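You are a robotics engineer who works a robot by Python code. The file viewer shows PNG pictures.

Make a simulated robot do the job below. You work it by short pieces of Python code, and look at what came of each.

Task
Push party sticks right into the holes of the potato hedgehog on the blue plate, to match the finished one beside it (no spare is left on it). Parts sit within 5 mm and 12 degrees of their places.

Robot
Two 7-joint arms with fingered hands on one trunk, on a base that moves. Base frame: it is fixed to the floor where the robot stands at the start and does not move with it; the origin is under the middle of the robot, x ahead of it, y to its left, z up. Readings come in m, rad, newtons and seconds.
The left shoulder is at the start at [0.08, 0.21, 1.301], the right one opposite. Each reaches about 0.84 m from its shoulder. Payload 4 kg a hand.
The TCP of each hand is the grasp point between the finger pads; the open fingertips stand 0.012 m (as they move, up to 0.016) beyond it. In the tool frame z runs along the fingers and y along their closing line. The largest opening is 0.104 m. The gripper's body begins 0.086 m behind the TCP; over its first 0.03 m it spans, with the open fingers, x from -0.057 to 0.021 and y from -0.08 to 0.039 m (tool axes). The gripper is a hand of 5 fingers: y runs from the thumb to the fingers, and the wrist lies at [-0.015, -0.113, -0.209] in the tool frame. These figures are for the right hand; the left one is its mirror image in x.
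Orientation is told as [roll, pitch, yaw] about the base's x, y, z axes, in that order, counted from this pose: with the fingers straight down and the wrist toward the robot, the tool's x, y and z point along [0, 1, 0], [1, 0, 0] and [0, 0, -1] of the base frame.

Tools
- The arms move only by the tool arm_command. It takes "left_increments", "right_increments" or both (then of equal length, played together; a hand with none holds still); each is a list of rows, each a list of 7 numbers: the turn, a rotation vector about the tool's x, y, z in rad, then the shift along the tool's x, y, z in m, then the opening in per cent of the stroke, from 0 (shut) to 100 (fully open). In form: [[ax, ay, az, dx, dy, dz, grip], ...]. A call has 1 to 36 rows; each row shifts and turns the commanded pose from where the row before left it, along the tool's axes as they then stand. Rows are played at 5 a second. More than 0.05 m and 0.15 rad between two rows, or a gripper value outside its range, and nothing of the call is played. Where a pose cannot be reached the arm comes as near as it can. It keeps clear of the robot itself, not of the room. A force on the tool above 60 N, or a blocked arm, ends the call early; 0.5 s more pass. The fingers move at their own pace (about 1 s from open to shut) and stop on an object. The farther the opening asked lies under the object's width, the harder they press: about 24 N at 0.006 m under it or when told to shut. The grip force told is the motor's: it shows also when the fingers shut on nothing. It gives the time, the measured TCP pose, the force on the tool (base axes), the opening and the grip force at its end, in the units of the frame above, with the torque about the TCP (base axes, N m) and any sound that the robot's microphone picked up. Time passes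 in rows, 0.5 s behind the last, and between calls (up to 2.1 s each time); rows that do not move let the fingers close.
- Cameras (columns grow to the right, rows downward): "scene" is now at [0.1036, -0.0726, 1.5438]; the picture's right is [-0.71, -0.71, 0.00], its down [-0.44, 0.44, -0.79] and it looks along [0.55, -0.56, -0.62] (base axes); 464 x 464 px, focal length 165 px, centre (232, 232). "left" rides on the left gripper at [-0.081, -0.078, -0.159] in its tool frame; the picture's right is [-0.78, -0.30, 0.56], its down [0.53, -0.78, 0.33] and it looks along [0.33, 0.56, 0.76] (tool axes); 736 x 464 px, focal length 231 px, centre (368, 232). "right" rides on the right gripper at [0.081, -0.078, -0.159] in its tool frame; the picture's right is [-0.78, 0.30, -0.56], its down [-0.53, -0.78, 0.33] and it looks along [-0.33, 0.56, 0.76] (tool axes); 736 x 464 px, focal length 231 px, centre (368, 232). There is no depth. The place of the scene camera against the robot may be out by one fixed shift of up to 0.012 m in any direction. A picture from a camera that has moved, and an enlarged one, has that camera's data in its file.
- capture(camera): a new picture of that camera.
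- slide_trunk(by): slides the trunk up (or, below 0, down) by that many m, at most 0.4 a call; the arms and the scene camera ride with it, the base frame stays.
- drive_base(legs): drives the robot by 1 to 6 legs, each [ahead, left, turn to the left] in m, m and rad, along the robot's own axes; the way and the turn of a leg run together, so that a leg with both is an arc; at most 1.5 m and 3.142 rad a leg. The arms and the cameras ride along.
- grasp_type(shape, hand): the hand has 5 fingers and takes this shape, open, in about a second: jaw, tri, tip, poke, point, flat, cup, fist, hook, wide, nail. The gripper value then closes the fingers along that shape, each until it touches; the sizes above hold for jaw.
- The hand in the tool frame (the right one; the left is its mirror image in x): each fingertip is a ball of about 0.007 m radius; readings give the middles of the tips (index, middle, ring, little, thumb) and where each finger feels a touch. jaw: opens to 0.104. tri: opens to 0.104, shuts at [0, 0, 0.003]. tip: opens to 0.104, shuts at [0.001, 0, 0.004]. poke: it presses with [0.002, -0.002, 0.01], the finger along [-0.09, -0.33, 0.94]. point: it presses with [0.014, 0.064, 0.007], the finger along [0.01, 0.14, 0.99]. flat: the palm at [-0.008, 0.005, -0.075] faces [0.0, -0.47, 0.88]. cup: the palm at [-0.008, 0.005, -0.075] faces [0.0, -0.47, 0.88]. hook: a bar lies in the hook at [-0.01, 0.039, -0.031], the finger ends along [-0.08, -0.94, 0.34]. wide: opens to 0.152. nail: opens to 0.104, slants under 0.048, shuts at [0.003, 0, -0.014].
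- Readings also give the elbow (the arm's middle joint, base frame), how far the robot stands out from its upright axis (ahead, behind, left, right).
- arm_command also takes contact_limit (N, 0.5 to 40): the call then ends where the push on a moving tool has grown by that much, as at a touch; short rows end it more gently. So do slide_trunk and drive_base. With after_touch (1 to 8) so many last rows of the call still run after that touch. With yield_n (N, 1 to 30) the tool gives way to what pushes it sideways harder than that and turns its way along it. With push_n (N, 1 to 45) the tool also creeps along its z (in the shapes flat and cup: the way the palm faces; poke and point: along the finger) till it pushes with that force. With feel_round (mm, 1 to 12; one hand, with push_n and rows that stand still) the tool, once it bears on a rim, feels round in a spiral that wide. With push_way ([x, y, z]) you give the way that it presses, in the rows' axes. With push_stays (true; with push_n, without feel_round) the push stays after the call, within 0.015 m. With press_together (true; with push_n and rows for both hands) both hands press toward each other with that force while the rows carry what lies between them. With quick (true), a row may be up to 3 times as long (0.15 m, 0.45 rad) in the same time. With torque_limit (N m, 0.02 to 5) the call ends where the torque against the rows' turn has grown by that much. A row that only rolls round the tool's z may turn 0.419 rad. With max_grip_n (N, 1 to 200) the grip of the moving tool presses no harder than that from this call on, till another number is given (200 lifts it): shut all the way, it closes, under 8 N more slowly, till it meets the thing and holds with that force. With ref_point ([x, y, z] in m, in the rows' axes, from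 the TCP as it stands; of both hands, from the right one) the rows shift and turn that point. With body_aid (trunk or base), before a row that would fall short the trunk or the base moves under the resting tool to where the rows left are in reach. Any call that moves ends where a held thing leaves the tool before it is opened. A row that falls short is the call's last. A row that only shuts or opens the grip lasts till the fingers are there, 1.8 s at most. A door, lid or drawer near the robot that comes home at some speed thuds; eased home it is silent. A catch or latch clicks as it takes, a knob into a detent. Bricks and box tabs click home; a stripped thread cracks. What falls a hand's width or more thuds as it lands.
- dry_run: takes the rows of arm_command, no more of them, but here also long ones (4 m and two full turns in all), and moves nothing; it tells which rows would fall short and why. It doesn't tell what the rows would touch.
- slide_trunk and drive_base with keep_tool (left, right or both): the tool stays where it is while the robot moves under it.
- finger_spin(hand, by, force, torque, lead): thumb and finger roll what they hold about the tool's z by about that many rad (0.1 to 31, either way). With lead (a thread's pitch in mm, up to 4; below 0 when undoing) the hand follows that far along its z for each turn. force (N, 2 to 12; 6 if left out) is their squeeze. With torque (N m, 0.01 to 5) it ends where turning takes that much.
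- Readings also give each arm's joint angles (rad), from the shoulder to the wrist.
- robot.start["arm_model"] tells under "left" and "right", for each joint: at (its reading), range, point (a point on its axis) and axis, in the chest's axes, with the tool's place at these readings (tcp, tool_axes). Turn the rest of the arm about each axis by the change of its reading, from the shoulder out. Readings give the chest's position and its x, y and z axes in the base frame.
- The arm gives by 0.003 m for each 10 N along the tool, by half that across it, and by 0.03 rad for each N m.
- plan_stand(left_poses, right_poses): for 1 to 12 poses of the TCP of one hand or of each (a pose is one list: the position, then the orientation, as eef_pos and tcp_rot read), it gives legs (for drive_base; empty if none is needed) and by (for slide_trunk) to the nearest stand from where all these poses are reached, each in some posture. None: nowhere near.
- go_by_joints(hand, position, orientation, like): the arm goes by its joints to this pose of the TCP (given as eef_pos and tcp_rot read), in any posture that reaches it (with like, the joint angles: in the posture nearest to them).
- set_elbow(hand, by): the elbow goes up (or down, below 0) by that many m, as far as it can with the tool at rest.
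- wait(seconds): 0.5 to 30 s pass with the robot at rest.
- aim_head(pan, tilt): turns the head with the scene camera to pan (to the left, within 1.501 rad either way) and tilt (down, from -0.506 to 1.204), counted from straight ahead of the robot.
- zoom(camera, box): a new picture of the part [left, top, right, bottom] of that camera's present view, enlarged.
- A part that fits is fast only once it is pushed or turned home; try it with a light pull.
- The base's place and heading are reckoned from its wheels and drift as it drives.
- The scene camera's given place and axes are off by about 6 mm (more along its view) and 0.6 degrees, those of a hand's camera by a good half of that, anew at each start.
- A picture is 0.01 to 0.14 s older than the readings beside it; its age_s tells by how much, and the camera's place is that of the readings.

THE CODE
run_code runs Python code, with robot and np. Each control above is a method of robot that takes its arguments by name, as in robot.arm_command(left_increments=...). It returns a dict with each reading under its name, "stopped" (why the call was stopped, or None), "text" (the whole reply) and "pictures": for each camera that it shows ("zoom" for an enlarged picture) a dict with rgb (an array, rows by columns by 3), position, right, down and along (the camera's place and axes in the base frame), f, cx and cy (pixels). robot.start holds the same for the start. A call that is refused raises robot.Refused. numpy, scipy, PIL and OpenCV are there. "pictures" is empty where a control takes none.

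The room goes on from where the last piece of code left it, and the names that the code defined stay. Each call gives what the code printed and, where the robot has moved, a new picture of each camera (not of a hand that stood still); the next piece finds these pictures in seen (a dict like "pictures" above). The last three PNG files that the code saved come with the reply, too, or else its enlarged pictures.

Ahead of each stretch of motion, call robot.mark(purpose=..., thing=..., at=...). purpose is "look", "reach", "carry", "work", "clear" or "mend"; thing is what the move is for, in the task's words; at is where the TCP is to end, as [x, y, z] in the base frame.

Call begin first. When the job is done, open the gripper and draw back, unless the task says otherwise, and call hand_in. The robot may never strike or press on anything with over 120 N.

Request:
begin()

```text
The code runs in /workdir/runs/start0.
time: 0.0
left_eef_pos: [0.4602, -0.0895, 1.0681]
left_tcp_rot: [0.002, 0.0, 0.0]
left_force: [-0.3, -0.5, 0.7]
left_ft_torque: [-0.02, -0.02, -0.02]
left_width: 0.1035
left_finger_force: 0.1
left_shape: jaw
left_fingertips: [[-0.0062, 0.0583, 0.0037], [0.0107, 0.0591, 0.004], [0.0285, 0.0599, 0.0], [0.0432, 0.0568, -0.0192], [0.0007, -0.0596, 0.0024]]
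left_joint angles: [-0.745, 0.71, -0.105, 1.602, -0.412, -1.827, 0.635]
left_elbow: [0.2144, 0.0901, 1.06]
right_eef_pos: [0.2874, -0.3582, 1.0327]
right_tcp_rot: [0.0, 0.003, 0.0]
right_force: [0.6, 0.2, -0.3]
right_ft_torque: [0.0, 0.0, -0.03]
right_width: 0.104
right_finger_force: 0.0
right_shape: jaw
right_fingertips: [[0.0065, 0.0586, 0.0029], [-0.0116, 0.059, 0.0043], [-0.0278, 0.0588, -0.0006], [-0.0439, 0.0577, -0.0191], [0.0001, -0.0582, 0.0022]]
right_joint angles: [1.007, 0.094, 0.047, 2.349, 0.611, -2.007, -0.667]
right_elbow: [0.0856, -0.2126, 1.0003]
trunk travel left (down, up): [-0.676, 0.164]
robot x, y, heading: [0.0018, -0.0023, -0.004]
stands out: [0.536, 0.27, 0.3, 0.422]
chest position: [0.0036, -0.0015, 1.3]
chest axes: [[1.0, 0.0, -0.0017], [0.0, 1.0, 0.0011], [0.0017, -0.0011, 1.0]]
head pan, tilt: [-0.785, 0.667]
at 0 s; pictures: scene, right, left
```

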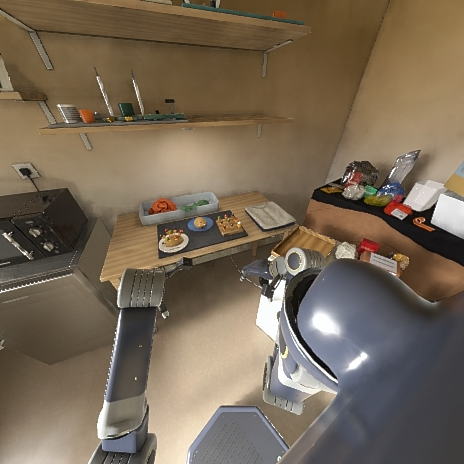

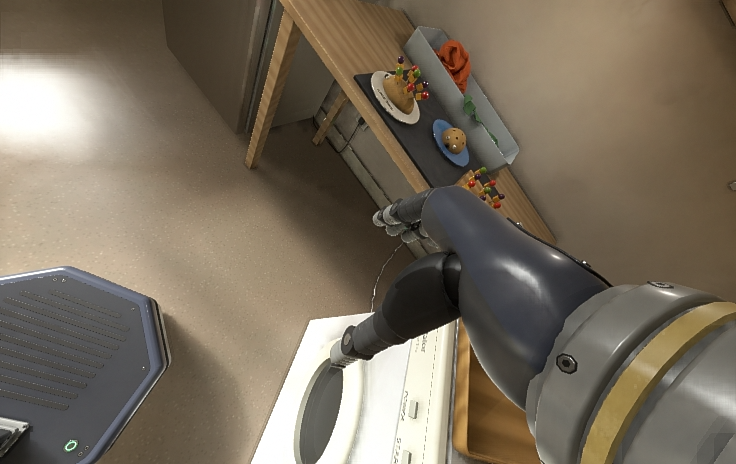

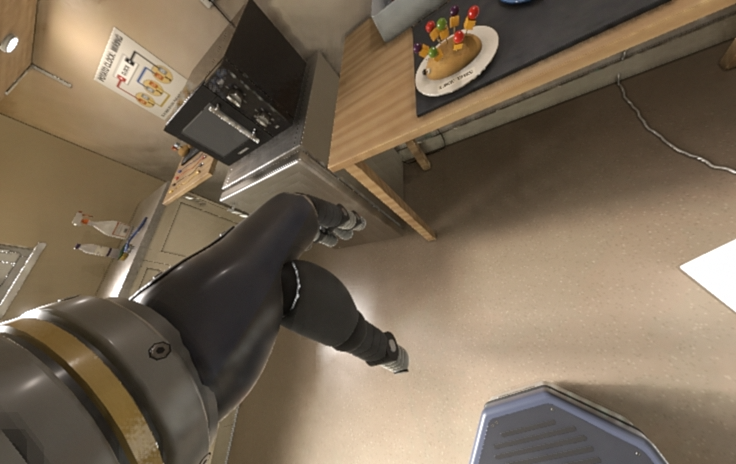

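```python
import numpy as np, json
from PIL import Image
print(robot.start.keys())
for k,v in robot.start.items():
    if k not in('pictures','text'): print(k, v)
for c,p in robot.start['pictures'].items():
    print(c,{k:(v if k!='rgb' else v.shape) for k,v in p.items()})
z1=robot.zoom(camera='scene',box=[150,190,260,270])
print(z1['text'])
z2=robot.zoom(camera='right',box=[360,40,530,220])
z3=robot.zoom(camera='left',box=[400,0,540,110])
```

```text
dict_keys(['stopped', 'text', 'time', 'left_eef_pos', 'left_tcp_rot', 'left_force', 'left_ft_torque', 'left_width', 'left_finger_force', 'left_shape', 'left_fingertips', 'left_joint angles', 'left_elbow', 'right_eef_pos', 'right_tcp_rot', 'right_force', 'right_ft_torque', 'right_width', 'right_finger_force', 'right_shape', 'right_fingertips', 'right_joint angles', 'right_elbow', 'trunk travel left (down, up)', 'robot x, y, heading', 'stands out', 'chest position', 'chest axes', 'head pan, tilt', 'pictures', 'arm_model'])
stopped None
time 0.0
left_eef_pos [0.4602, -0.0895, 1.0681]
left_tcp_rot [0.002, 0.0, 0.0]
left_force [-0.3, -0.5, 0.7]
left_ft_torque [-0.02, -0.02, -0.02]
left_width 0.1035
left_finger_force 0.1
left_shape jaw
left_fingertips [[-0.0062, 0.0583, 0.0037], [0.0107, 0.0591, 0.004], [0.0285, 0.0599, 0.0], [0.0432, 0.0568, -0.0192], [0.0007, -0.0596, 0.0024]]
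left_joint angles [-0.745, 0.71, -0.105, 1.602, -0.412, -1.827, 0.635]
left_elbow [0.2144, 0.0901, 1.06]
right_eef_pos [0.2874, -0.3582, 1.0327]
right_tcp_rot [0.0, 0.003, 0.0]
right_force [0.6, 0.2, -0.3]
right_ft_torque [0.0, 0.0, -0.03]
right_width 0.104
right_finger_force 0.0
right_shape jaw
right_fingertips [[0.0065, 0.0586, 0.0029], [-0.0116, 0.059, 0.0043], [-0.0278, 0.0588, -0.0006], [-0.0439, 0.0577, -0.0191], [0.0001, -0.0582, 0.0022]]
right_joint angles [1.007, 0.094, 0.047, 2.349, 0.611, -2.007, -0.667]
right_elbow [0.0856, -0.2126, 1.0003]
trunk travel left (down, up) [-0.676, 0.164]
robot x, y, heading [0.0018, -0.0023, -0.004]
stands out [0.536, 0.27, 0.3, 0.422]
chest position [0.0036, -0.0015, 1.3]
chest axes [[1.0, 0.0, -0.0017], [0.0, 1.0, 0.0011], [0.0017, -0.0011, 1.0]]
head pan, tilt [-0.785, 0.667]
arm_model {'left': {'at': [-0.74543, 0.71052, -0.10402, 1.60204, -0.41172, -1.82806, 0.63495], 'range': [[-1.8675, 1.8675], [-1.15192, 2.16421], [-2.56563, 2.56563], [0.03491, 2.56563], [-2.86234, 2.86234], [-2.00713, 2.00713], [-3.00197, 3.00197]], 'point': [[0.0776, 0.2115, 0.07], [0.0778, 0.2115, 0.0], [0.121, 0.1716, -0.0681], [0.2123, 0.0902, -0.24], [0.2472, 0.0445, -0.1606], [0.3425, -0.0723, -0.0232], [0.3848, -0.0724, -0.079]], 'axis': [[-0.0017, 0.0011, 1.0], [-0.6782, -0.7349, -0.0003], [-0.4806, 0.4432, 0.7567], [-0.7323, -0.6776, -0.0682], [-0.4672, 0.5727, -0.6735], [-0.4728, -0.8056, -0.3571], [-0.6037, 0.0009, 0.7972]], 'slides': [False, False, False, False, False, False, False], 'tcp': [0.4565, -0.0876, -0.2322], 'tool_axes': [[-0.0001, 1.0, -0.0013], [1.0, 0.0001, 0.0024], [0.0024, -0.0013, -1.0]]}, 'right': {'at': [1.00688, 0.09477, 0.048, 2.34921, 0.61069, -2.00695, -0.66724], 'range': [[-1.8675, 1.8675], [-1.15192, 2.16421], [-2.56563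, 2.56563], [0.03491, 2.56563], [-2.86234, 2.86234], [-2.00713, 2.00713], [-3.00197, 3.00197]], 'point': [[0.0776, -0.2085, 0.0705], [0.0778, -0.2085, 0.0005], [0.0825, -0.2158, -0.0891], [0.0836, -0.2155, -0.3001], [0.106, -0.2559, -0.2136], [0.1698, -0.3701, -0.057], [0.2121, -0.3702, -0.1128]], 'axis': [[0.0017, -0.0011, -1.0], [-0.8452, -0.5345, -0.0009], [0.0523, -0.081, -0.9953], [-0.8697, -0.4936, -0.0055], [0.3128, -0.5597, 0.7674], [-0.4936, -0.7861, -0.3721], [0.6034, -0.0014, -0.7975]], 'slides': [False, False, False, False, False, False, False], 'tcp': [0.2837, -0.3555, -0.266], 'tool_axes': [[0.0002, 1.0, -0.0016], [1.0, -0.0002, 0.002], [0.002, -0.0016, -1.0]]}}
scene {'position': array([ 0.1036, -0.0726,  1.5438]), 'right': array([-7.072e-01, -7.070e-01,  4.000e-04]), 'down': array([-0.4382,  0.4379, -0.785 ]), 'along': array([ 0.5548, -0.5554, -0.6195]), 'f': 164.8, 'cx': 232.0, 'cy': 232.0, 'age_s': 0.096, 'rgb': (464, 464, 3)}
right {'position': array([ 0.2089, -0.2768,  1.1911]), 'right': array([ 0.2971, -0.7762,  0.5559]), 'down': array([-0.7777, -0.5346, -0.3308]), 'along': array([ 0.554 , -0.3341, -0.7626]), 'f': 231.3, 'cx': 368.0, 'cy': 232.0, 'age_s': 0.076, 'rgb': (464, 736, 3)}
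left {'position': array([ 0.3811, -0.1717,  1.225 ]), 'right': array([-0.2967, -0.7761, -0.5564]), 'down': array([-0.7774,  0.5347, -0.3313]), 'along': array([ 0.5546,  0.3342, -0.762 ]), 'f': 231.3, 'cx': 368.0, 'cy': 232.0, 'age_s': 0.097, 'rgb': (464, 736, 3)}
4.22 times; it has an f, cx and cy of its own
at 0 s; pictures: 002_zoom.png, 003_zoom.png, 004_zoom.png
```

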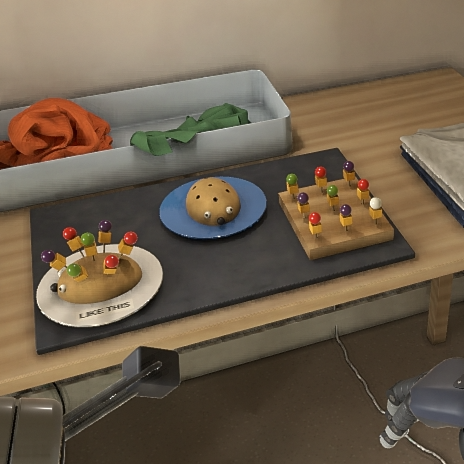

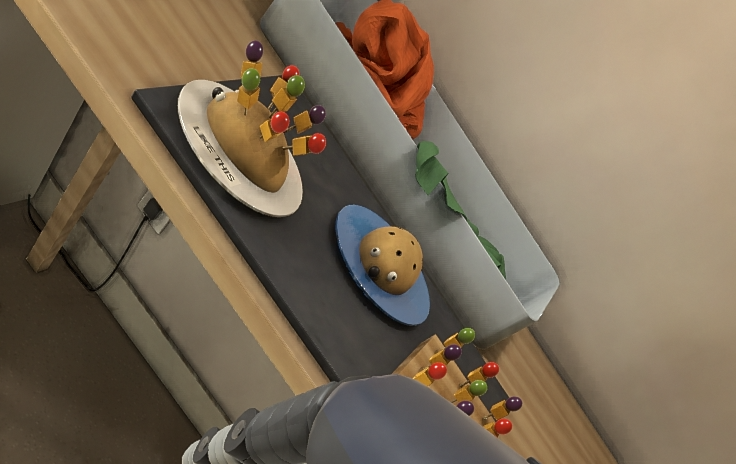

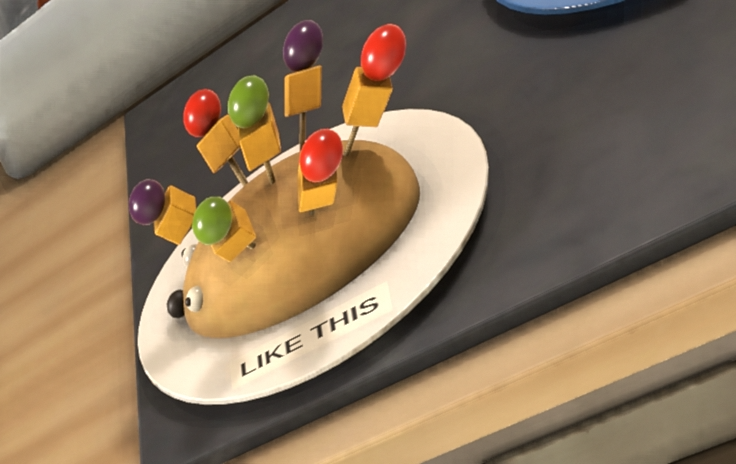

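```python
import pickle
Z={}
Z['s_ref']=robot.zoom(camera='scene',box=[152,222,196,266])['pictures']['zoom']
Z['s_hog']=robot.zoom(camera='scene',box=[182,208,222,248])['pictures']['zoom']
Z['s_board']=robot.zoom(camera='scene',box=[210,205,254,249])['pictures']['zoom']
for k,p in Z.items(): print(k,{a:(b if a!='rgb' else b.shape) for a,b in p.items()})
```

```text
s_ref {'position': array([ 0.1036, -0.0726,  1.5438]), 'right': array([-7.072e-01, -7.070e-01,  4.000e-04]), 'down': array([-0.4382,  0.4379, -0.785 ]), 'along': array([ 0.5548, -0.5554, -0.6195]), 'f': 1737.7, 'cx': 843.6, 'cy': 105.5, 'age_s': 0.096, 'rgb': (464, 464, 3)}
s_hog {'position': array([ 0.1036, -0.0726,  1.5438]), 'right': array([-7.072e-01, -7.070e-01,  4.000e-04]), 'down': array([-0.4382,  0.4379, -0.785 ]), 'along': array([ 0.5548, -0.5554, -0.6195]), 'f': 1911.5, 'cx': 580.0, 'cy': 278.4, 'age_s': 0.096, 'rgb': (464, 464, 3)}
s_board {'position': array([ 0.1036, -0.0726,  1.5438]), 'right': array([-7.072e-01, -7.070e-01,  4.000e-04]), 'down': array([-0.4382,  0.4379, -0.785 ]), 'along': array([ 0.5548, -0.5554, -0.6195]), 'f': 1737.7, 'cx': 232.0, 'cy': 284.7, 'age_s': 0.096, 'rgb': (464, 464, 3)}
at 0 s; pictures: 005_zoom.png, 006_zoom.png, 007_zoom.png
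```

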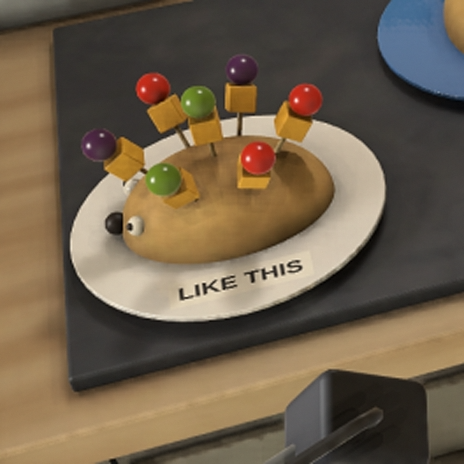

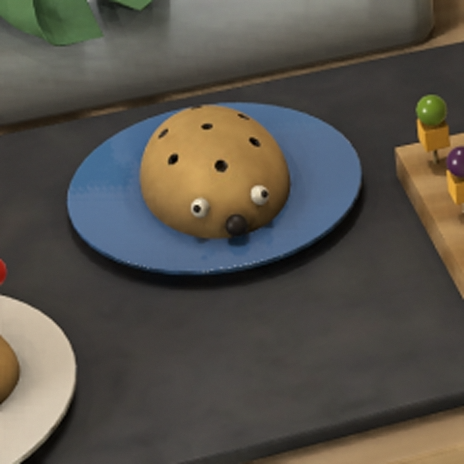

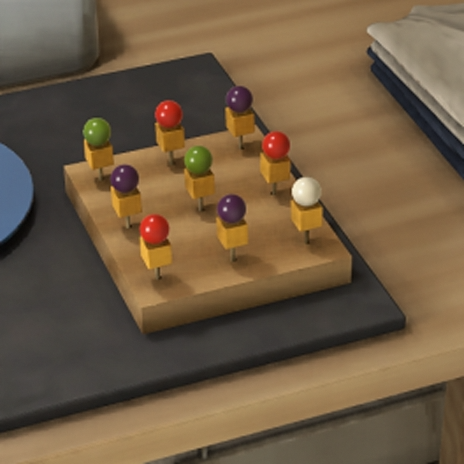

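```python
Z['r_ref']=robot.zoom(camera='right',box=[365,45,455,135])['pictures']['zoom']
Z['r_hog']=robot.zoom(camera='right',box=[425,112,485,172])['pictures']['zoom']
Z['l_ref']=robot.zoom(camera='left',box=[405,0,505,100])['pictures']['zoom']
for k,p in Z.items(): print(k,p['rgb'].shape,p['f'],p['cx'],p['cy'])
def ray(p,u,v):
    d=p['along']+p['right']*(u-p['cx'])/p['f']+p['down']*(v-p['cy'])/p['f']
    return np.array(p['position']),d/np.linalg.norm(d)
def tri(*rs):
    A=np.zeros((3,3));b=np.zeros(3)
    for o,d in rs:
        M=np.eye(3)-np.outer(d,d);A+=M;b+=M@o
    x=np.linalg.solve(A,b)
    return x,[round(float(np.linalg.norm((np.eye(3)-np.outer(d,d))@(x-o))),4) for o,d in rs]
def proj(p,x):
    d=np.asarray(x)-p['position']
    z=d@p['along']
    return np.stack([p['cx']+p['f']*(d@p['right'])/z,p['cy']+p['f']*(d@p['down'])/z],-1)
def onz(p,u,v,z):
    o,d=ray(p,u,v);return o+d*(z-o[2])/d[2]
```

```text
s_ref (464, 464, 3) 1737.7 843.6 105.5
s_hog (464, 464, 3) 1911.5 580.0 278.4
s_board (464, 464, 3) 1737.7 232.0 284.7
r_ref (464, 736, 3) 1192.5 151.5 964.1
r_hog (464, 736, 3) 1788.8 -304.8 928.0
l_ref (464, 736, 3) 1073.3 -35.7 1076.5
at 0 s; pictures: 008_zoom.png, 009_zoom.png, 010_zoom.png
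```

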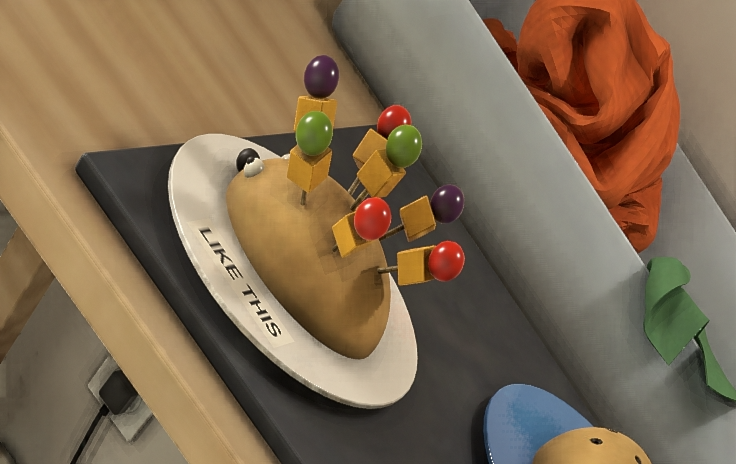

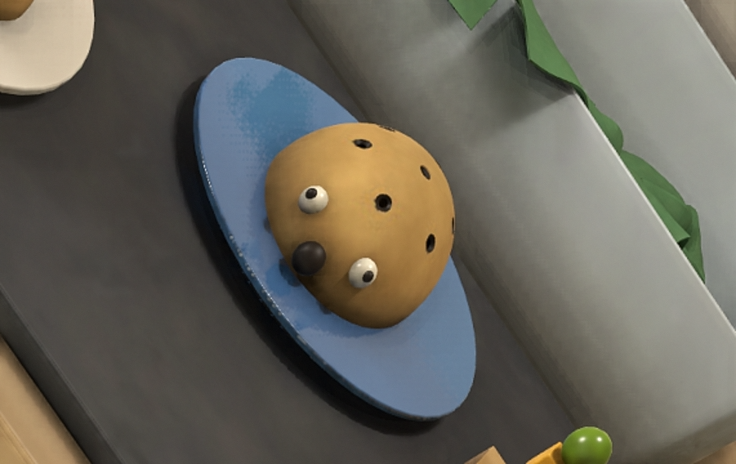

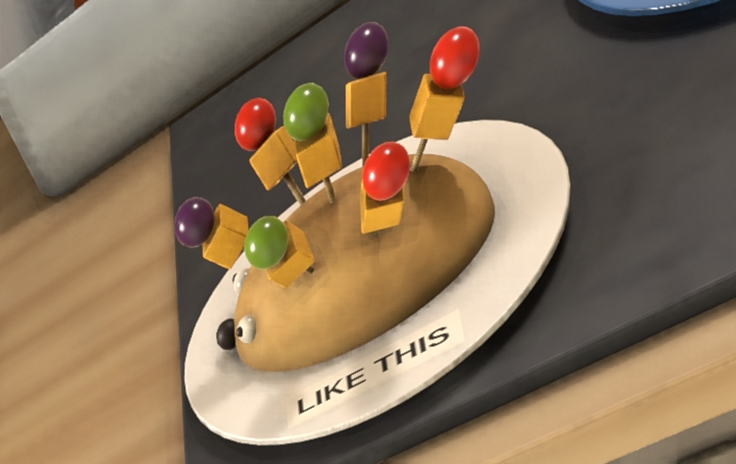

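```python
np.set_printoptions(precision=4,suppress=True,linewidth=150)
S0=robot.start['pictures']
ref={'P1':((99,144),(321,76),(195,222)),
'G1':((163,180),(314,133),(266,243)),
'R1':((153,88),(394,121),(255,124)),
'G2':((198,102),(404,145),(306,111)),
'R2':((257,158),(372,218),(386,171)),
'P2':((241,69),(447,203),(366,49)),
'R3':((305,99),(446,261),(454,58)),
'nose':((114,223),(246,159),(227,333))}
R3={}
for k,(a,b,c) in ref.items():
    x,e=tri(ray(Z['s_ref'],*a),ray(Z['r_ref'],*b),ray(Z['l_ref'],*c));R3[k]=x
    print(k,x,e, tri(ray(Z['r_ref'],*b),ray(Z['l_ref'],*c)))
hog={'nose':((236,224),(309,258)),'eyeL':((200,207),(313,199)),'eyeR':((260,195),(363,272)),
'hA':((220,166),(383,202)),'hB':((173,159),(362,143)),'hC':((254,142),(431,243)),'hD':((207,126),(425,172)),'hE':((164,133),(387,127)),'hF':((244,116),(453,226))}
for k,(a,b) in hog.items():
    print(k,*tri(ray(Z['s_hog'],*a),ray(Z['r_hog'],*b)))
print('mat corner',tri(ray(Z['s_ref'],71,381),ray(Z['r_ref'],79,155)))
```

```text
P1 [ 0.9298 -0.3045  0.9219] [0.0047, 0.0012, 0.0057] (array([ 0.9389, -0.3035,  0.9171]), [0.0031, 0.0031])
G1 [ 0.8777 -0.3154  0.9214] [0.0045, 0.0015, 0.0057] (array([ 0.8884, -0.3149,  0.9157]), [0.0032, 0.0032])
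R1 [ 0.9535 -0.3494  0.9238] [0.0053, 0.0014, 0.0061] (array([ 0.961 , -0.3483,  0.9198]), [0.0035, 0.0035])
G2 [ 0.9077 -0.356   0.936 ] [0.005, 0.0015, 0.0058] (array([ 0.9169, -0.3555,  0.9315]), [0.0033, 0.0033])
R2 [ 0.8587 -0.3613  0.9209] [0.0049, 0.0015, 0.0057] (array([ 0.8666, -0.3607,  0.9166]), [0.0032, 0.0032])
P2 [ 0.9393 -0.3971  0.9205] [0.0052, 0.0016, 0.0059] (array([ 0.9472, -0.3966,  0.9166]), [0.0033, 0.0033])
R3 [ 0.8881 -0.4085  0.92  ] [0.0056, 0.0018, 0.0062] (array([ 0.8954, -0.4079,  0.9162]), [0.0034, 0.0034])
nose [ 0.9304 -0.2986  0.8665] [0.0043, 0.0011, 0.0053] (array([ 0.9425, -0.2979,  0.8594]), [0.0028, 0.0028])
nose [ 0.881  -0.5633  0.8743] [0.0027, 0.0027]
eyeL [ 0.8984 -0.5515  0.8836] [0.0028, 0.0028]
eyeR [ 0.8817 -0.5825  0.885 ] [0.0029, 0.0029]
hA [ 0.9059 -0.5736  0.8984] [0.0026, 0.0026]
hB [ 0.933  -0.5592  0.897 ] [0.0028, 0.0028]
hC [ 0.9127 -0.6036  0.8978] [0.0027, 0.0027]
hD [ 0.9368 -0.5876  0.9051] [0.0029, 0.0029]
hE [ 0.9578 -0.5703  0.8982] [0.003, 0.003]
hF [ 0.9398 -0.6161  0.8975] [0.0032, 0.0032]
mat corner (array([ 0.8516, -0.2321,  0.8466]), [0.0015, 0.0015])
at 0 s; pictures: none, as the robot has not moved
```

```python
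import cv2
def topview(p,z,xr,yr,res):
    xs=np.arange(xr[1],xr[0],-res);ys=np.arange(yr[1],yr[0],-res)
    X,Y=np.meshgrid(xs,ys,indexing='ij')
    P=np.stack([X,Y,np.full_like(X,z)],-1)
    uv=proj(p,P).astype(np.float32)
    ok=((P-p['position'])@p['along'])>0
    im=cv2.remap(p['rgb'],uv[...,0]-.5,uv[...,1]-.5,cv2.INTER_CUBIC);im[~ok]=0
    return im
def grid(im,xr,yr,res,step):
    im=im.copy()
    for x in np.arange(np.ceil(xr[0]/step)*step,xr[1],step):
        r=int(round((xr[1]-x)/res));cv2.line(im,(0,r),(im.shape[1],r),(0,255,255),1);cv2.putText(im,'%.2f'%x,(2,r-2),0,.4,(255,255,255),1)
    for y in np.arange(np.ceil(yr[0]/step)*step,yr[1],step):
        c=int(round((yr[1]-y)/res));cv2.line(im,(c,0),(c,im.shape[0]),(0,255,255),1);cv2.putText(im,'%.2f'%y,(c+2,12),0,.4,(255,255,255),1)
    return im
zz=robot.zoom(camera='scene',box=[80,130,420,470-6])['pictures']['zoom']
xr=(-0.2,1.5);yr=(-1.5,0.4)
Image.fromarray(grid(topview(S0['scene'],0.835,xr,yr,.002),xr,yr,.002,.2)).save('top.png')
Image.fromarray(grid(topview(S0['scene'],0.0,xr,yr,.002),xr,yr,.002,.2)).save('floor.png')
Image.fromarray(zz['rgb']).resize((928,928)).save('sc.png')
```

```text
at 0 s; pictures: top.png, floor.png, sc.png
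```

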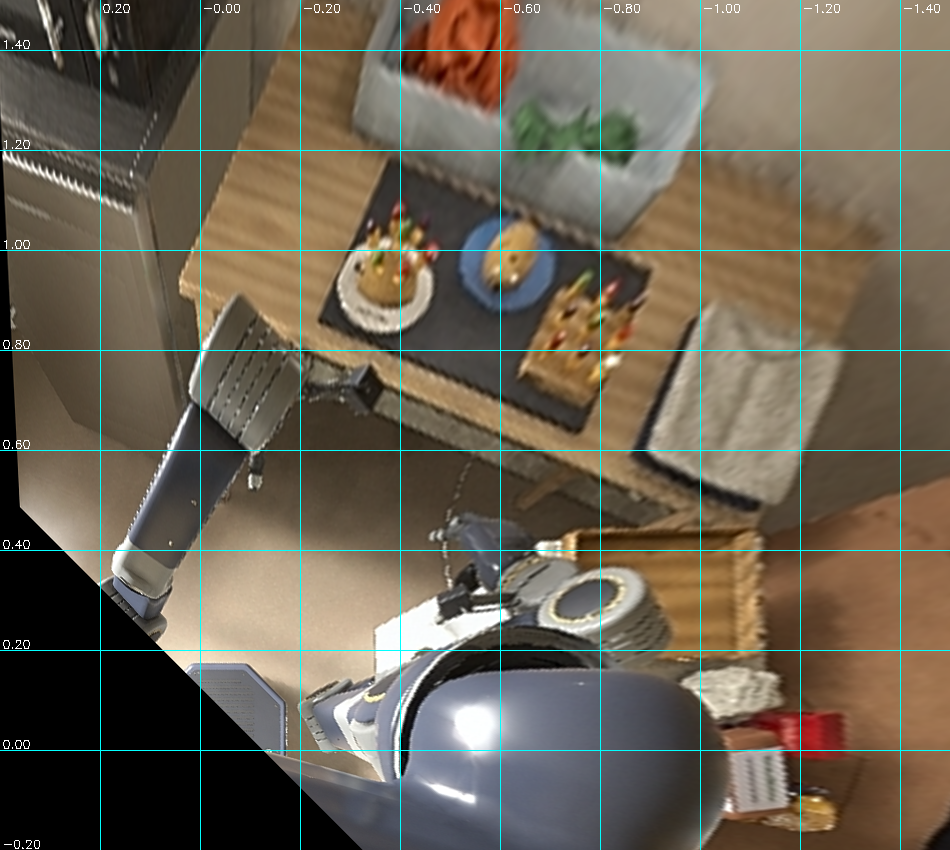

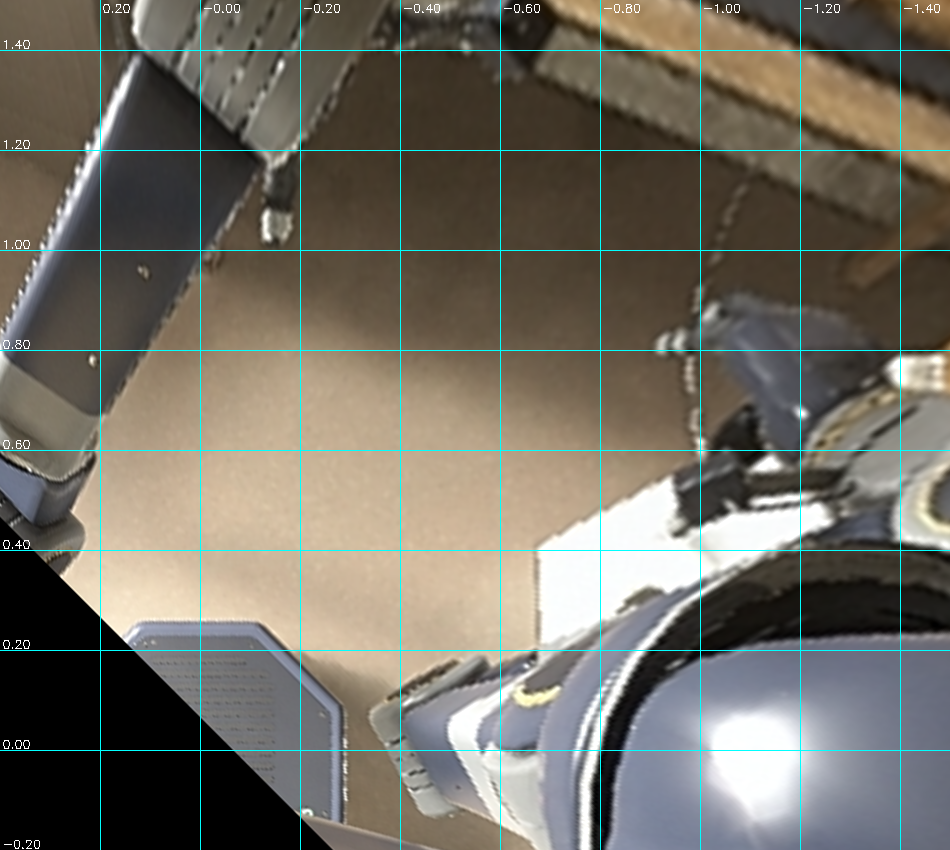

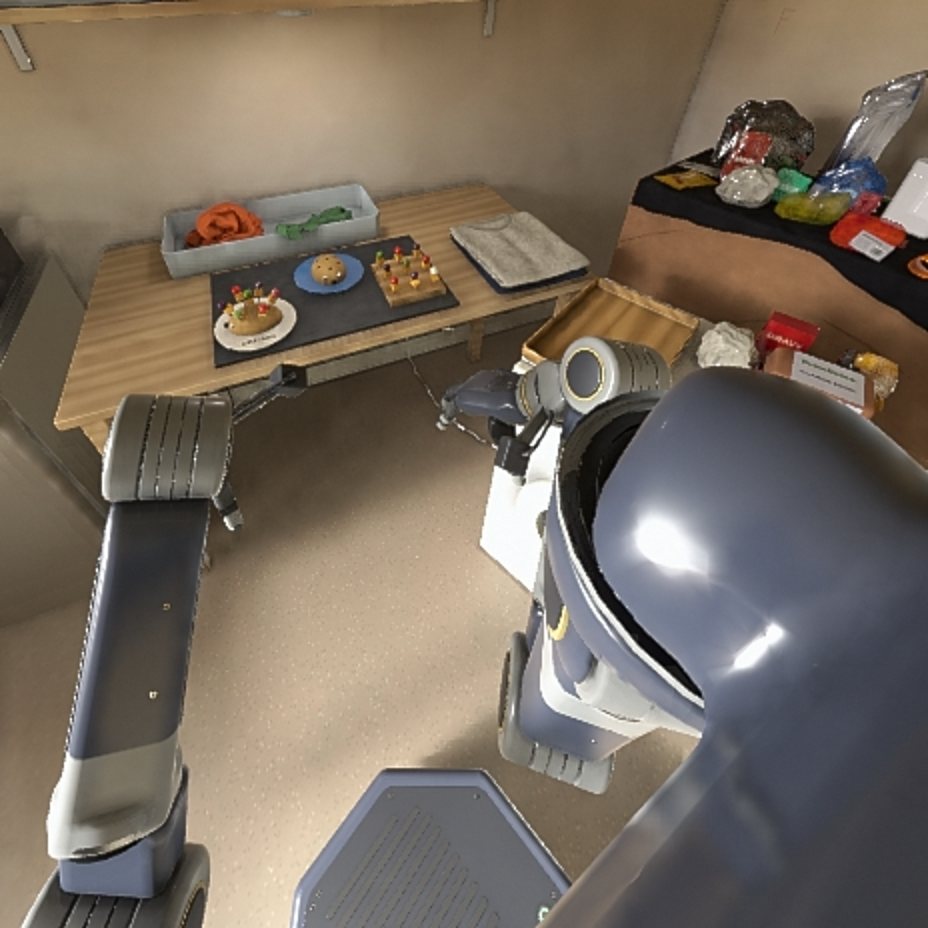

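```python
from scipy.spatial.transform import Rotation as Rot, Slerp
from scipy.optimize import least_squares
R0=np.array([[0,1,0],[1,0,0],[0,0,-1.]]).T
def rpy2R(r): return Rot.from_euler('xyz',r).as_matrix()@R0
def R2rpy(R): return Rot.from_matrix(R@R0.T).as_euler('xyz')
def expm(v): return Rot.from_rotvec(v).as_matrix()
def logm(R): return Rot.from_matrix(R).as_rotvec()
def Rz(a): return expm([0,0,a])
def unit(v): v=np.asarray(v,float);return v/np.linalg.norm(v)
AM=robot.start['arm_model']
def rodr(a,t):
    K=np.array([[0,-a[2],a[1]],[a[2],0,-a[0]],[-a[1],a[0],0]]);return np.eye(3)+np.sin(t)*K+(1-np.cos(t))*K@K
class Arm:
    def __init__(s,m):
        s.q0=np.array(m['at']);s.rng=np.array(m['range']);s.pt=np.array(m['point']);s.ax=np.array([unit(a) for a in m['axis']]);s.tcp=np.array(m['tcp'])
        s.Rt=Rot.from_matrix(np.array(m['tool_axes']).T).as_matrix()
    def fk(s,q,full=False):
        R=np.eye(3);t=np.zeros(3);P=[];A=[]
        for i in range(7):
            P.append(R@s.pt[i]+t);A.append(R@s.ax[i])
            Ri=rodr(s.ax[i],q[i]-s.q0[i]);t=t+R@(s.pt[i]-Ri@s.pt[i]);R=R@Ri
        p=R@s.tcp+t
        return (p,R@s.Rt,np.array(P),np.array(A)) if full else (p,R@s.Rt)
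    def ik(s,p,R,q,it=60,null=0.0):
        q=np.array(q,float)
        for k in range(it):
            pc,Rc,P,A=s.fk(q,True)
            e=np.r_[p-pc,0.3*logm(R@Rc.T)]
            J=np.vstack([np.cross(A,pc-P).T,0.3*A.T])
            w=np.ones(7)
            for _ in range(3):
                Jw=J*w;Jp=Jw.T@np.linalg.inv(Jw@Jw.T+1e-4*np.eye(6));dq=Jp@e
                if null and k<it-8:
                    x=(q-s.rng.mean(1))/(np.diff(s.rng)[:,0]/2)
                    dq=dq+w*((np.eye(7)-Jp@Jw)@(-null*x**5))
                bad=((q<=s.rng[:,0]+1e-6)&(dq<0))|((q>=s.rng[:,1]-1e-6)&(dq>0))
                if not bad.any():break
                w[bad]=0
            n=np.abs(dq).max()
            if n>0.3:dq*=0.3/n
            q=np.clip(q+dq,s.rng[:,0],s.rng[:,1])
            if not null and np.linalg.norm(e)<1e-4:break
        return q,np.linalg.norm(e)
    def margin(s,q): return np.minimum(q-s.rng[:,0],s.rng[:,1]-q)
AR=Arm(AM['right']);AL=Arm(AM['left'])
# stick directions on the finished hedgehog: top ball and the place where it enters the potato
ent={'G1':((196,199),(303,205),(312,271)),'G2':((214,155),(356,206),(331,203)),'R3':((277,153),(378,270),(415,170)),'R2':(None,(335,251),(379,234))}
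for k,(a,b,c) in ent.items():
    x,e=tri(ray(Z['r_ref'],*b),ray(Z['l_ref'],*c))
    t=tri(ray(Z['r_ref'],*ref[k][1]),ray(Z['l_ref'],*ref[k][2]))[0]
    d=t-x;print(k,x,e,d,np.linalg.norm(d),np.degrees(np.arccos(unit(d)[2])))
bd={'G_a':(97,132),'R_a':(169,114),'P_a':(239,99),'P_b':(124,178),'G_b':(198,160),'R_b':(276,145),'R_c':(155,229),'P_c':(231,209),'W':(306,191)}
print(tri(ray(Z['s_board'],97,132),ray(Z['r_hog'],588,449)))
for k,v in bd.items(): print(k,onz(Z['s_board'],*v,0.91))
```

```text
G1 [ 0.9025 -0.3333  0.881 ] [0.0037, 0.0037] [-0.0141  0.0185  0.0347] 0.041798227697690545 33.773722817397555
G2 [ 0.9166 -0.3554  0.8928] [0.0052, 0.0052] [ 0.0003 -0.0002  0.0387] 0.03872770861875644 0.49062160278060996
R3 [ 0.8999 -0.3853  0.8863] [0.0035, 0.0035] [-0.0045 -0.0226  0.0299] 0.037727889702427506 37.620321715260985
R2 [ 0.8871 -0.3596  0.8828] [0.0038, 0.0038] [-0.0205 -0.0011  0.0338] 0.039543917689656954 31.277100659052568
(array([ 0.8424, -0.6829,  0.916 ]), [0.0035, 0.0035])
G_a [ 0.8499 -0.6931  0.91  ]
R_a [ 0.8321 -0.7419  0.91  ]
P_a [ 0.8122 -0.7886  0.91  ]
P_b [ 0.7977 -0.6698  0.91  ]
G_b [ 0.7789 -0.7174  0.91  ]
R_b [ 0.7553 -0.7658  0.91  ]
R_c [ 0.7436 -0.6464  0.91  ]
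P_c [ 0.7255 -0.6942  0.91  ]
W [ 0.7057 -0.7415  0.91  ]
at 0 s; pictures: none, as the robot has not moved
```

```python
import time
HD=np.radians(-22.4)
U=np.array([np.cos(HD),np.sin(HD),0]);V=np.array([-np.sin(HD),np.cos(HD),0]);EZ=np.array([0,0,1.])
hc=np.array([0.937,-0.588,0.865]);fw=unit([0.881-0.9368,-0.5633+0.5876,0]);print(np.degrees(np.arctan2(-fw[1],-fw[0])))
def toolR(d,yaw):
    # tool z along -d ; shortest tilt from vertical, yaw about vertical
    d=unit(d);ax=np.cross(EZ,d);n=np.linalg.norm(ax)
    T=expm(ax/n*np.arccos(d[2])) if n>1e-9 else np.eye(3)
    return T@Rz(yaw)@R0
dirs={'C':EZ}
for k,a in dict(F=0,FL=60,BL=120,B=180,BR=-120,FR=-60).items():
    dirs[k]=np.cos(np.radians(33))*EZ+np.sin(np.radians(33))*(Rz(np.radians(a))@fw)
def best(arm,p,R,chest,hd,seeds):
    Rc=Rz(hd);pl=Rc.T@(p-chest);Rl=Rc.T@R;b=(-9,None)
    for s in seeds:
        q,e=arm.ik(pl,Rl,s,it=40,null=0.15)
        if e<1e-3:
            m=arm.margin(q).min()
            if m>b[0]:b=(m,q)
    return b
seeds=[AR.q0,np.array([0.5,-0.5,0.3,1.5,0.5,-1.5,-0.6])]
t=time.time()
for (u,v,h) in [(0.5,-0.05,1.3),(0.6,-0.05,1.3),(0.55,-0.05,1.2)]:
    ch=u*U+v*V+h*EZ;print(u,v,h)
    for k,d in list(dirs.items())+[('bd',EZ)]:
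        p=hc+d*0.065 if k!='bd' else np.array([0.78,-0.717,0.895])
        print('  ',k,[round(best(AR,p,toolR(d,HD+np.radians(y)),ch,HD,seeds)[0],2) for y in(-45,0,30,60,90,135)])
print(time.time()-t)
```

```text
-23.532348560901017
0.5 -0.05 1.3
   C [np.float64(0.42), np.float64(0.76), np.float64(0.79), np.float64(0.67), np.float64(0.49), -9]
   F [np.float64(0.25), np.float64(0.94), np.float64(0.94), np.float64(1.01), np.float64(0.76), np.float64(0.5)]
   FL [np.float64(0.9), np.float64(1.07), np.float64(1.01), np.float64(0.72), np.float64(0.48), np.float64(0.26)]
   BL [np.float64(0.48), np.float64(0.7), np.float64(0.65), -9, -9, -9]
   B [-9, np.float64(0.27), -9, -9, -9, -9]
   BR [-9, np.float64(0.51), np.float64(0.57), np.float64(0.31), -9, -9]
   FR [np.float64(0.33), np.float64(0.74), np.float64(0.86), np.float64(0.73), np.float64(0.55), np.float64(0.34)]
   bd [np.float64(0.65), np.float64(0.77), np.float64(0.59), np.float64(0.41), np.float64(0.28), np.float64(0.15)]
0.6 -0.05 1.3
   C [np.float64(0.26), np.float64(0.66), np.float64(0.65), np.float64(0.51), np.float64(0.4), np.float64(0.23)]
   F [np.float64(0.03), np.float64(0.62), np.float64(0.66), np.float64(0.69), np.float64(0.6), np.float64(0.3)]
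   FL [np.float64(0.66), np.float64(0.76), np.float64(0.83), np.float64(0.55), np.float64(0.37), np.float64(0.26)]
   BL [np.float64(0.28), np.float64(0.55), np.float64(0.54), np.float64(0.42), np.float64(0.2), -9]
   B [np.float64(0.12), np.float64(0.3), np.float64(0.38), np.float64(0.34), -9, -9]
   BR [np.float64(0.11), np.float64(0.26), np.float64(0.32), np.float64(0.32), np.float64(0.27), -9]
   FR [np.float64(0.37), np.float64(0.62), np.float64(0.78), np.float64(0.61), np.float64(0.37), np.float64(0.28)]
   bd [np.float64(0.61), np.float64(0.63), np.float64(0.43), np.float64(0.2), np.float64(0.19), np.float64(0.27)]
0.55 -0.05 1.2
   C [np.float64(0.12), np.float64(0.39), np.float64(0.47), np.float64(0.45), np.float64(0.36), np.float64(0.12)]
   F [np.float64(0.53), np.float64(0.53), np.float64(0.54), np.float64(0.63), np.float64(0.5), np.float64(0.39)]
   FL [np.float64(0.52), np.float64(0.68), np.float64(0.77), np.float64(0.57), np.float64(0.4), np.float64(0.23)]
   BL [np.float64(0.15), np.float64(0.41), np.float64(0.47), np.float64(0.37), np.float64(0.13), -9]
   B [np.float64(0.14), np.float64(0.21), np.float64(0.34), np.float64(0.28), -9, -9]
   BR [np.float64(0.16), np.float64(0.13), np.float64(0.21), np.float64(0.27), np.float64(0.22), -9]
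   FR [np.float64(0.18), np.float64(0.47), np.float64(0.49), np.float64(0.37), np.float64(0.3), np.float64(0.28)]
   bd [np.float64(0.31), np.float64(0.4), np.float64(0.28), np.float64(0.24), np.float64(0.32), np.float64(0.18)]
10.69465446472168
at 0 s; pictures: none, as the robot has not moved
```

```python
tgt=0.58*U-0.02*V
x0,y0,h0=robot.start['robot x, y, heading']
th=HD-h0;dl=Rz(-h0)@(tgt-np.array([x0,y0,0]))
M=np.array([[np.sin(th),-(1-np.cos(th))],[1-np.cos(th),np.sin(th)]])/th
a,l=np.linalg.solve(M,dl[:2]);print(a,l,th)
pe=tgt+Rz(HD)@np.array([0.286,-0.356,1.033])
robot.mark(purpose='reach',thing='party sticks on the board',at=pe.round(3).tolist())
r=robot.drive_base(legs=[[float(a),float(l),float(th)]]);print(r['text'])
r=robot.aim_head(pan=-0.3,tilt=1.0);print(r['text'])
```

```text
0.5666450776147062 -0.1300523422580371 -0.3869537524467298
time: 3.8
left_eef_pos: [0.9387, -0.4814, 1.0676]
left_tcp_rot: [0.004, 0.003, -0.371]
left_force: [-0.6, 0.4, -0.6]
left_ft_torque: [0.01, 0.04, 0.0]
left_width: 0.1035
left_finger_force: 0.1
left_shape: jaw
left_fingertips: [[-0.0062, 0.0583, 0.0037], [0.0107, 0.0591, 0.004], [0.0285, 0.0599, 0.0], [0.0432, 0.0568, -0.0192], [0.0007, -0.0596, 0.0024]]
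left_joint angles: [-0.745, 0.71, -0.105, 1.602, -0.412, -1.831, 0.635]
left_elbow: [0.7748, -0.227, 1.0617]
right_eef_pos: [0.6799, -0.6682, 1.0333]
right_tcp_rot: [0.002, 0.003, -0.372]
right_force: [-0.7, 0.1, -0.2]
right_ft_torque: [-0.03, 0.01, 0.0]
right_width: 0.104
right_finger_force: 0.0
right_shape: jaw
right_fingertips: [[0.0065, 0.0586, 0.0029], [-0.0116, 0.059, 0.0043], [-0.0278, 0.0588, -0.0006], [-0.0439, 0.0577, -0.0191], [0.0001, -0.0582, 0.0022]]
right_joint angles: [1.009, 0.096, 0.049, 2.349, 0.613, -2.011, -0.667]
right_elbow: [0.5435, -0.4659, 1.0001]
trunk travel left (down, up): [-0.676, 0.164]
robot x, y, heading: [0.5416, -0.2362, -0.373]
stands out: [0.535, 0.27, 0.3, 0.422]
chest position: [0.5442, -0.2335, 1.3015]
chest axes: [[0.9317, -0.3633, -0.0007], [0.3633, 0.9317, 0.0009], [0.0003, -0.0011, 1.0]]
head pan, tilt: [-0.785, 0.667]
time: 5.1
left_eef_pos: [0.9398, -0.4833, 1.0668]
left_tcp_rot: [0.004, 0.003, -0.371]
left_force: [0.2, 0.2, 0.3]
left_ft_torque: [-0.03, 0.0, 0.01]
left_width: 0.1035
left_finger_force: 0.0
left_shape: jaw
left_fingertips: [[-0.0062, 0.0583, 0.0037], [0.0107, 0.0591, 0.004], [0.0285, 0.0599, 0.0], [0.0432, 0.0568, -0.0192], [0.0007, -0.0596, 0.0024]]
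left_joint angles: [-0.745, 0.712, -0.105, 1.6, -0.412, -1.829, 0.635]
left_elbow: [0.7748, -0.227, 1.0617]
right_eef_pos: [0.6808, -0.67, 1.0333]
right_tcp_rot: [0.002, 0.003, -0.372]
right_force: [0.9, 0.4, -0.1]
right_ft_torque: [0.02, 0.02, -0.02]
right_width: 0.104
right_finger_force: 0.1
right_shape: jaw
right_fingertips: [[0.0065, 0.0586, 0.0029], [-0.0116, 0.059, 0.0043], [-0.0278, 0.0588, -0.0006], [-0.0439, 0.0577, -0.0191], [0.0001, -0.0582, 0.0022]]
right_joint angles: [1.007, 0.096, 0.049, 2.347, 0.611, -2.009, -0.667]
right_elbow: [0.5435, -0.4659, 1.0001]
trunk travel left (down, up): [-0.676, 0.164]
robot x, y, heading: [0.5416, -0.2363, -0.373]
stands out: [0.536, 0.27, 0.3, 0.423]
chest position: [0.5457, -0.2338, 1.3018]
chest axes: [[0.9317, -0.3633, -0.0017], [0.3633, 0.9317, 0.0011], [0.0012, -0.0017, 1.0]]
head pan, tilt: [-0.3, 1.0]
at 5 s; pictures: scene, right, left
```

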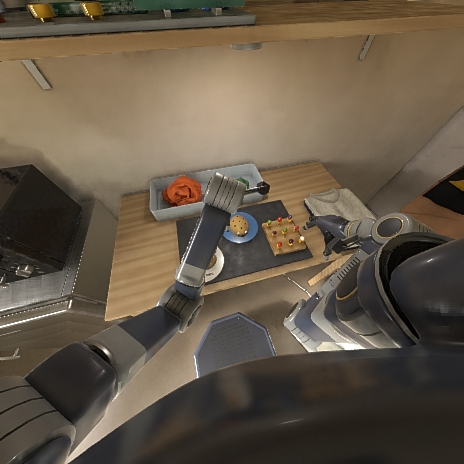

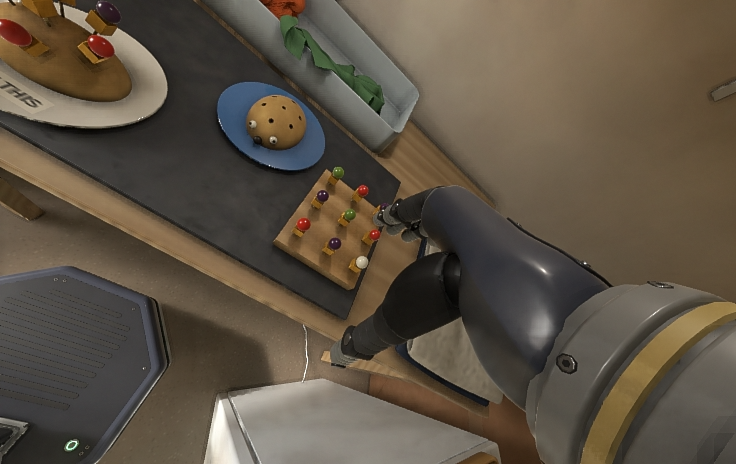

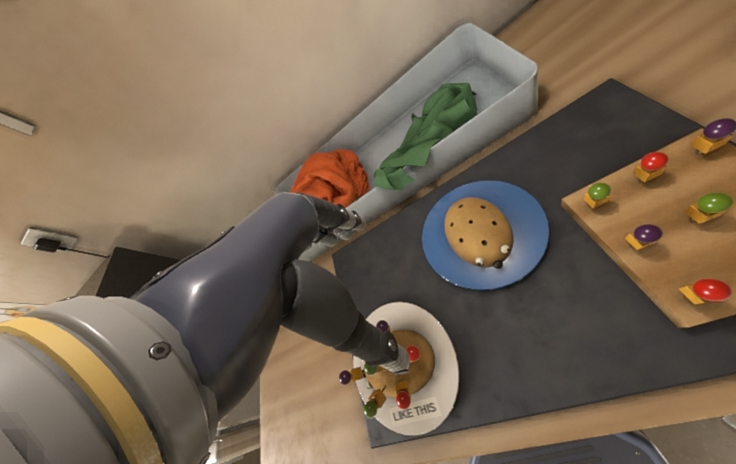

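```python
LAST=r
def zm(cam,uv,k=6):
    W,H=(464,464) if cam=='scene' else (736,464)
    w,h=W/k,H/k
    l=min(max(uv[0]-w/2,0),W-w);t=min(max(uv[1]-h/2,0),H-h)
    return robot.zoom(camera=cam,box=[int(round(l)),int(round(t)),int(round(l+w)),int(round(t+h))])['pictures']['zoom']
A={}
A['s_hog']=zm('scene',(240,226),10)
A['r_hog']=zm('right',(274,123),6)
A['l_hog']=zm('left',(480,233),6)
A['s']=seen['scene'];A['r']=seen['right'];A['l']=seen['left']
for k,p in A.items(): print(k,p['rgb'].shape,p['f'],p['cx'],p['cy'],p['position'])
```

```text
s_hog (464, 464, 3) 1662.2 151.3 292.5 [ 0.6353 -0.2946  1.5136]
r_hog (464, 736, 3) 1376.0 927.2 880.4 [ 0.6365 -0.5661  1.1916]
l_hog (464, 736, 3) 1376.0 -298.3 226.1 [ 0.8361 -0.5312  1.2251]
s (464, 464, 3) 164.8 232.0 232.0 [ 0.6353 -0.2946  1.5136]
r (464, 736, 3) 231.3 368.0 232.0 [ 0.6365 -0.5661  1.1916]
l (464, 736, 3) 231.3 368.0 232.0 [ 0.8361 -0.5312  1.2251]
at 5 s; pictures: 015_zoom.png, 016_zoom.png, 017_zoom.png
```

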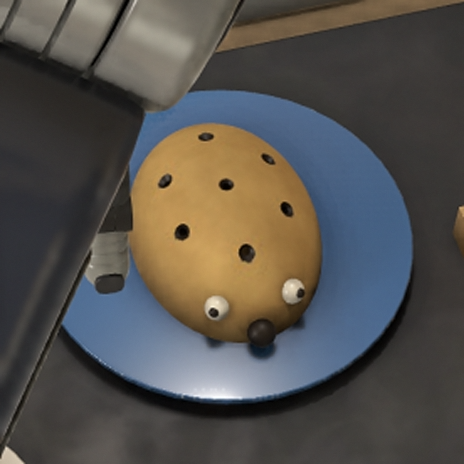

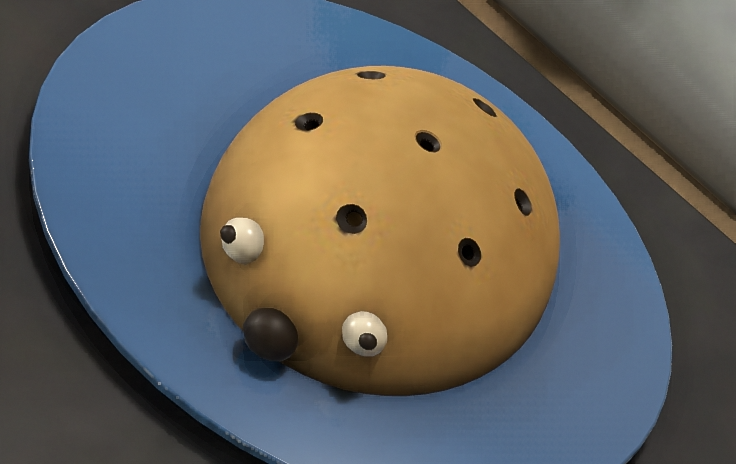

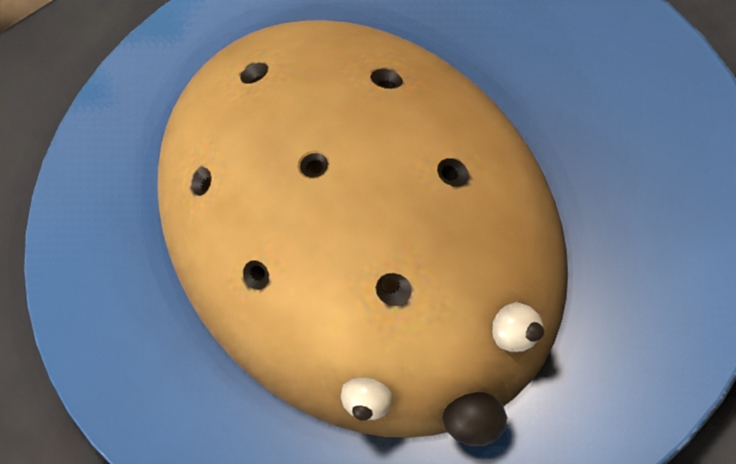

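```python
A['s_bd']=zm('scene',(285,235),9)
A['r_bd']=zm('right',(335,226),3.6)
A['l_bd']=robot.zoom(camera='left',box=[555,110,736,335])['pictures']['zoom']
for k,p in A.items(): print(k,p['rgb'].shape,p['f'],p['cx'],p['cy'],p['position'])
```

```text
s_hog (464, 464, 3) 1662.2 151.3 292.5 [ 0.6353 -0.2946  1.5136]
r_hog (464, 736, 3) 1376.0 927.2 880.4 [ 0.6365 -0.5661  1.1916]
l_hog (464, 736, 3) 1376.0 -298.3 226.1 [ 0.8361 -0.5312  1.2251]
s (464, 464, 3) 164.8 232.0 232.0 [ 0.6353 -0.2946  1.5136]
r (464, 736, 3) 231.3 368.0 232.0 [ 0.6365 -0.5661  1.1916]
l (464, 736, 3) 231.3 368.0 232.0 [ 0.8361 -0.5312  1.2251]
s_bd (464, 464, 3) 1470.4 -240.9 205.2 [ 0.6353 -0.2946  1.5136]
r_bd (464, 736, 3) 834.5 487.1 253.6 [ 0.6365 -0.5661  1.1916]
l_bd (464, 736, 3) 477.0 -22.9 251.6 [ 0.8361 -0.5312  1.2251]
at 5 s; pictures: 018_zoom.png, 019_zoom.png, 020_zoom.png
```

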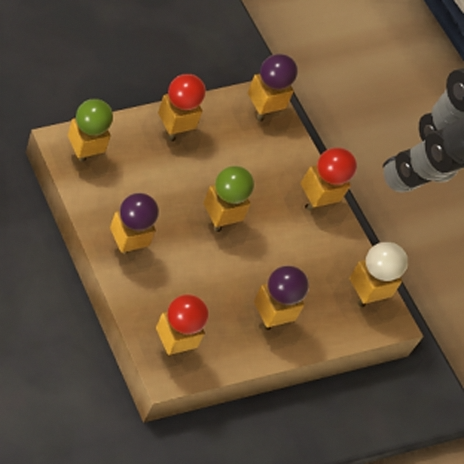

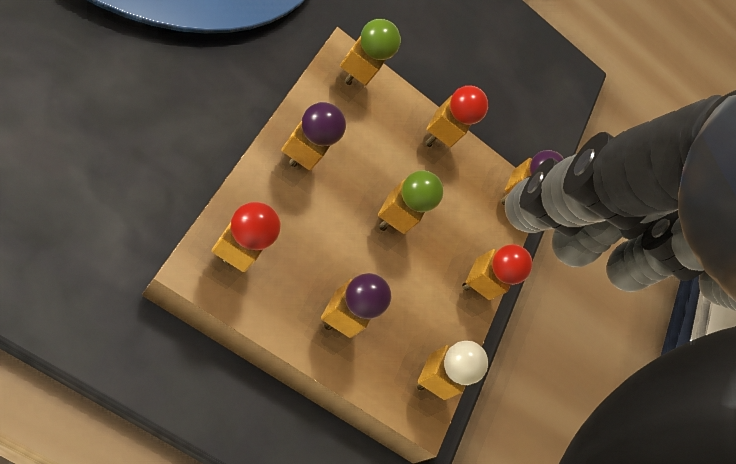

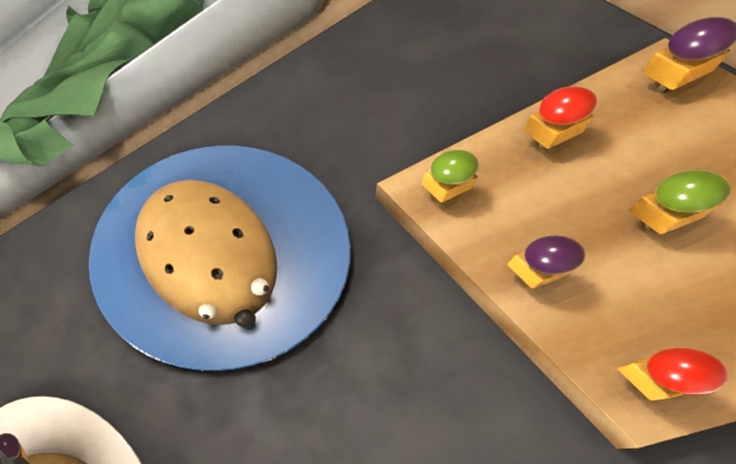

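```python
A['l_ref']=robot.zoom(camera='left',box=[320,310,480,430])['pictures']['zoom']
A['r_ref']=robot.zoom(camera='right',box=[0,0,170,110])['pictures']['zoom']
```

```text
at 5 s; pictures: 021_zoom.png, 022_zoom.png
```

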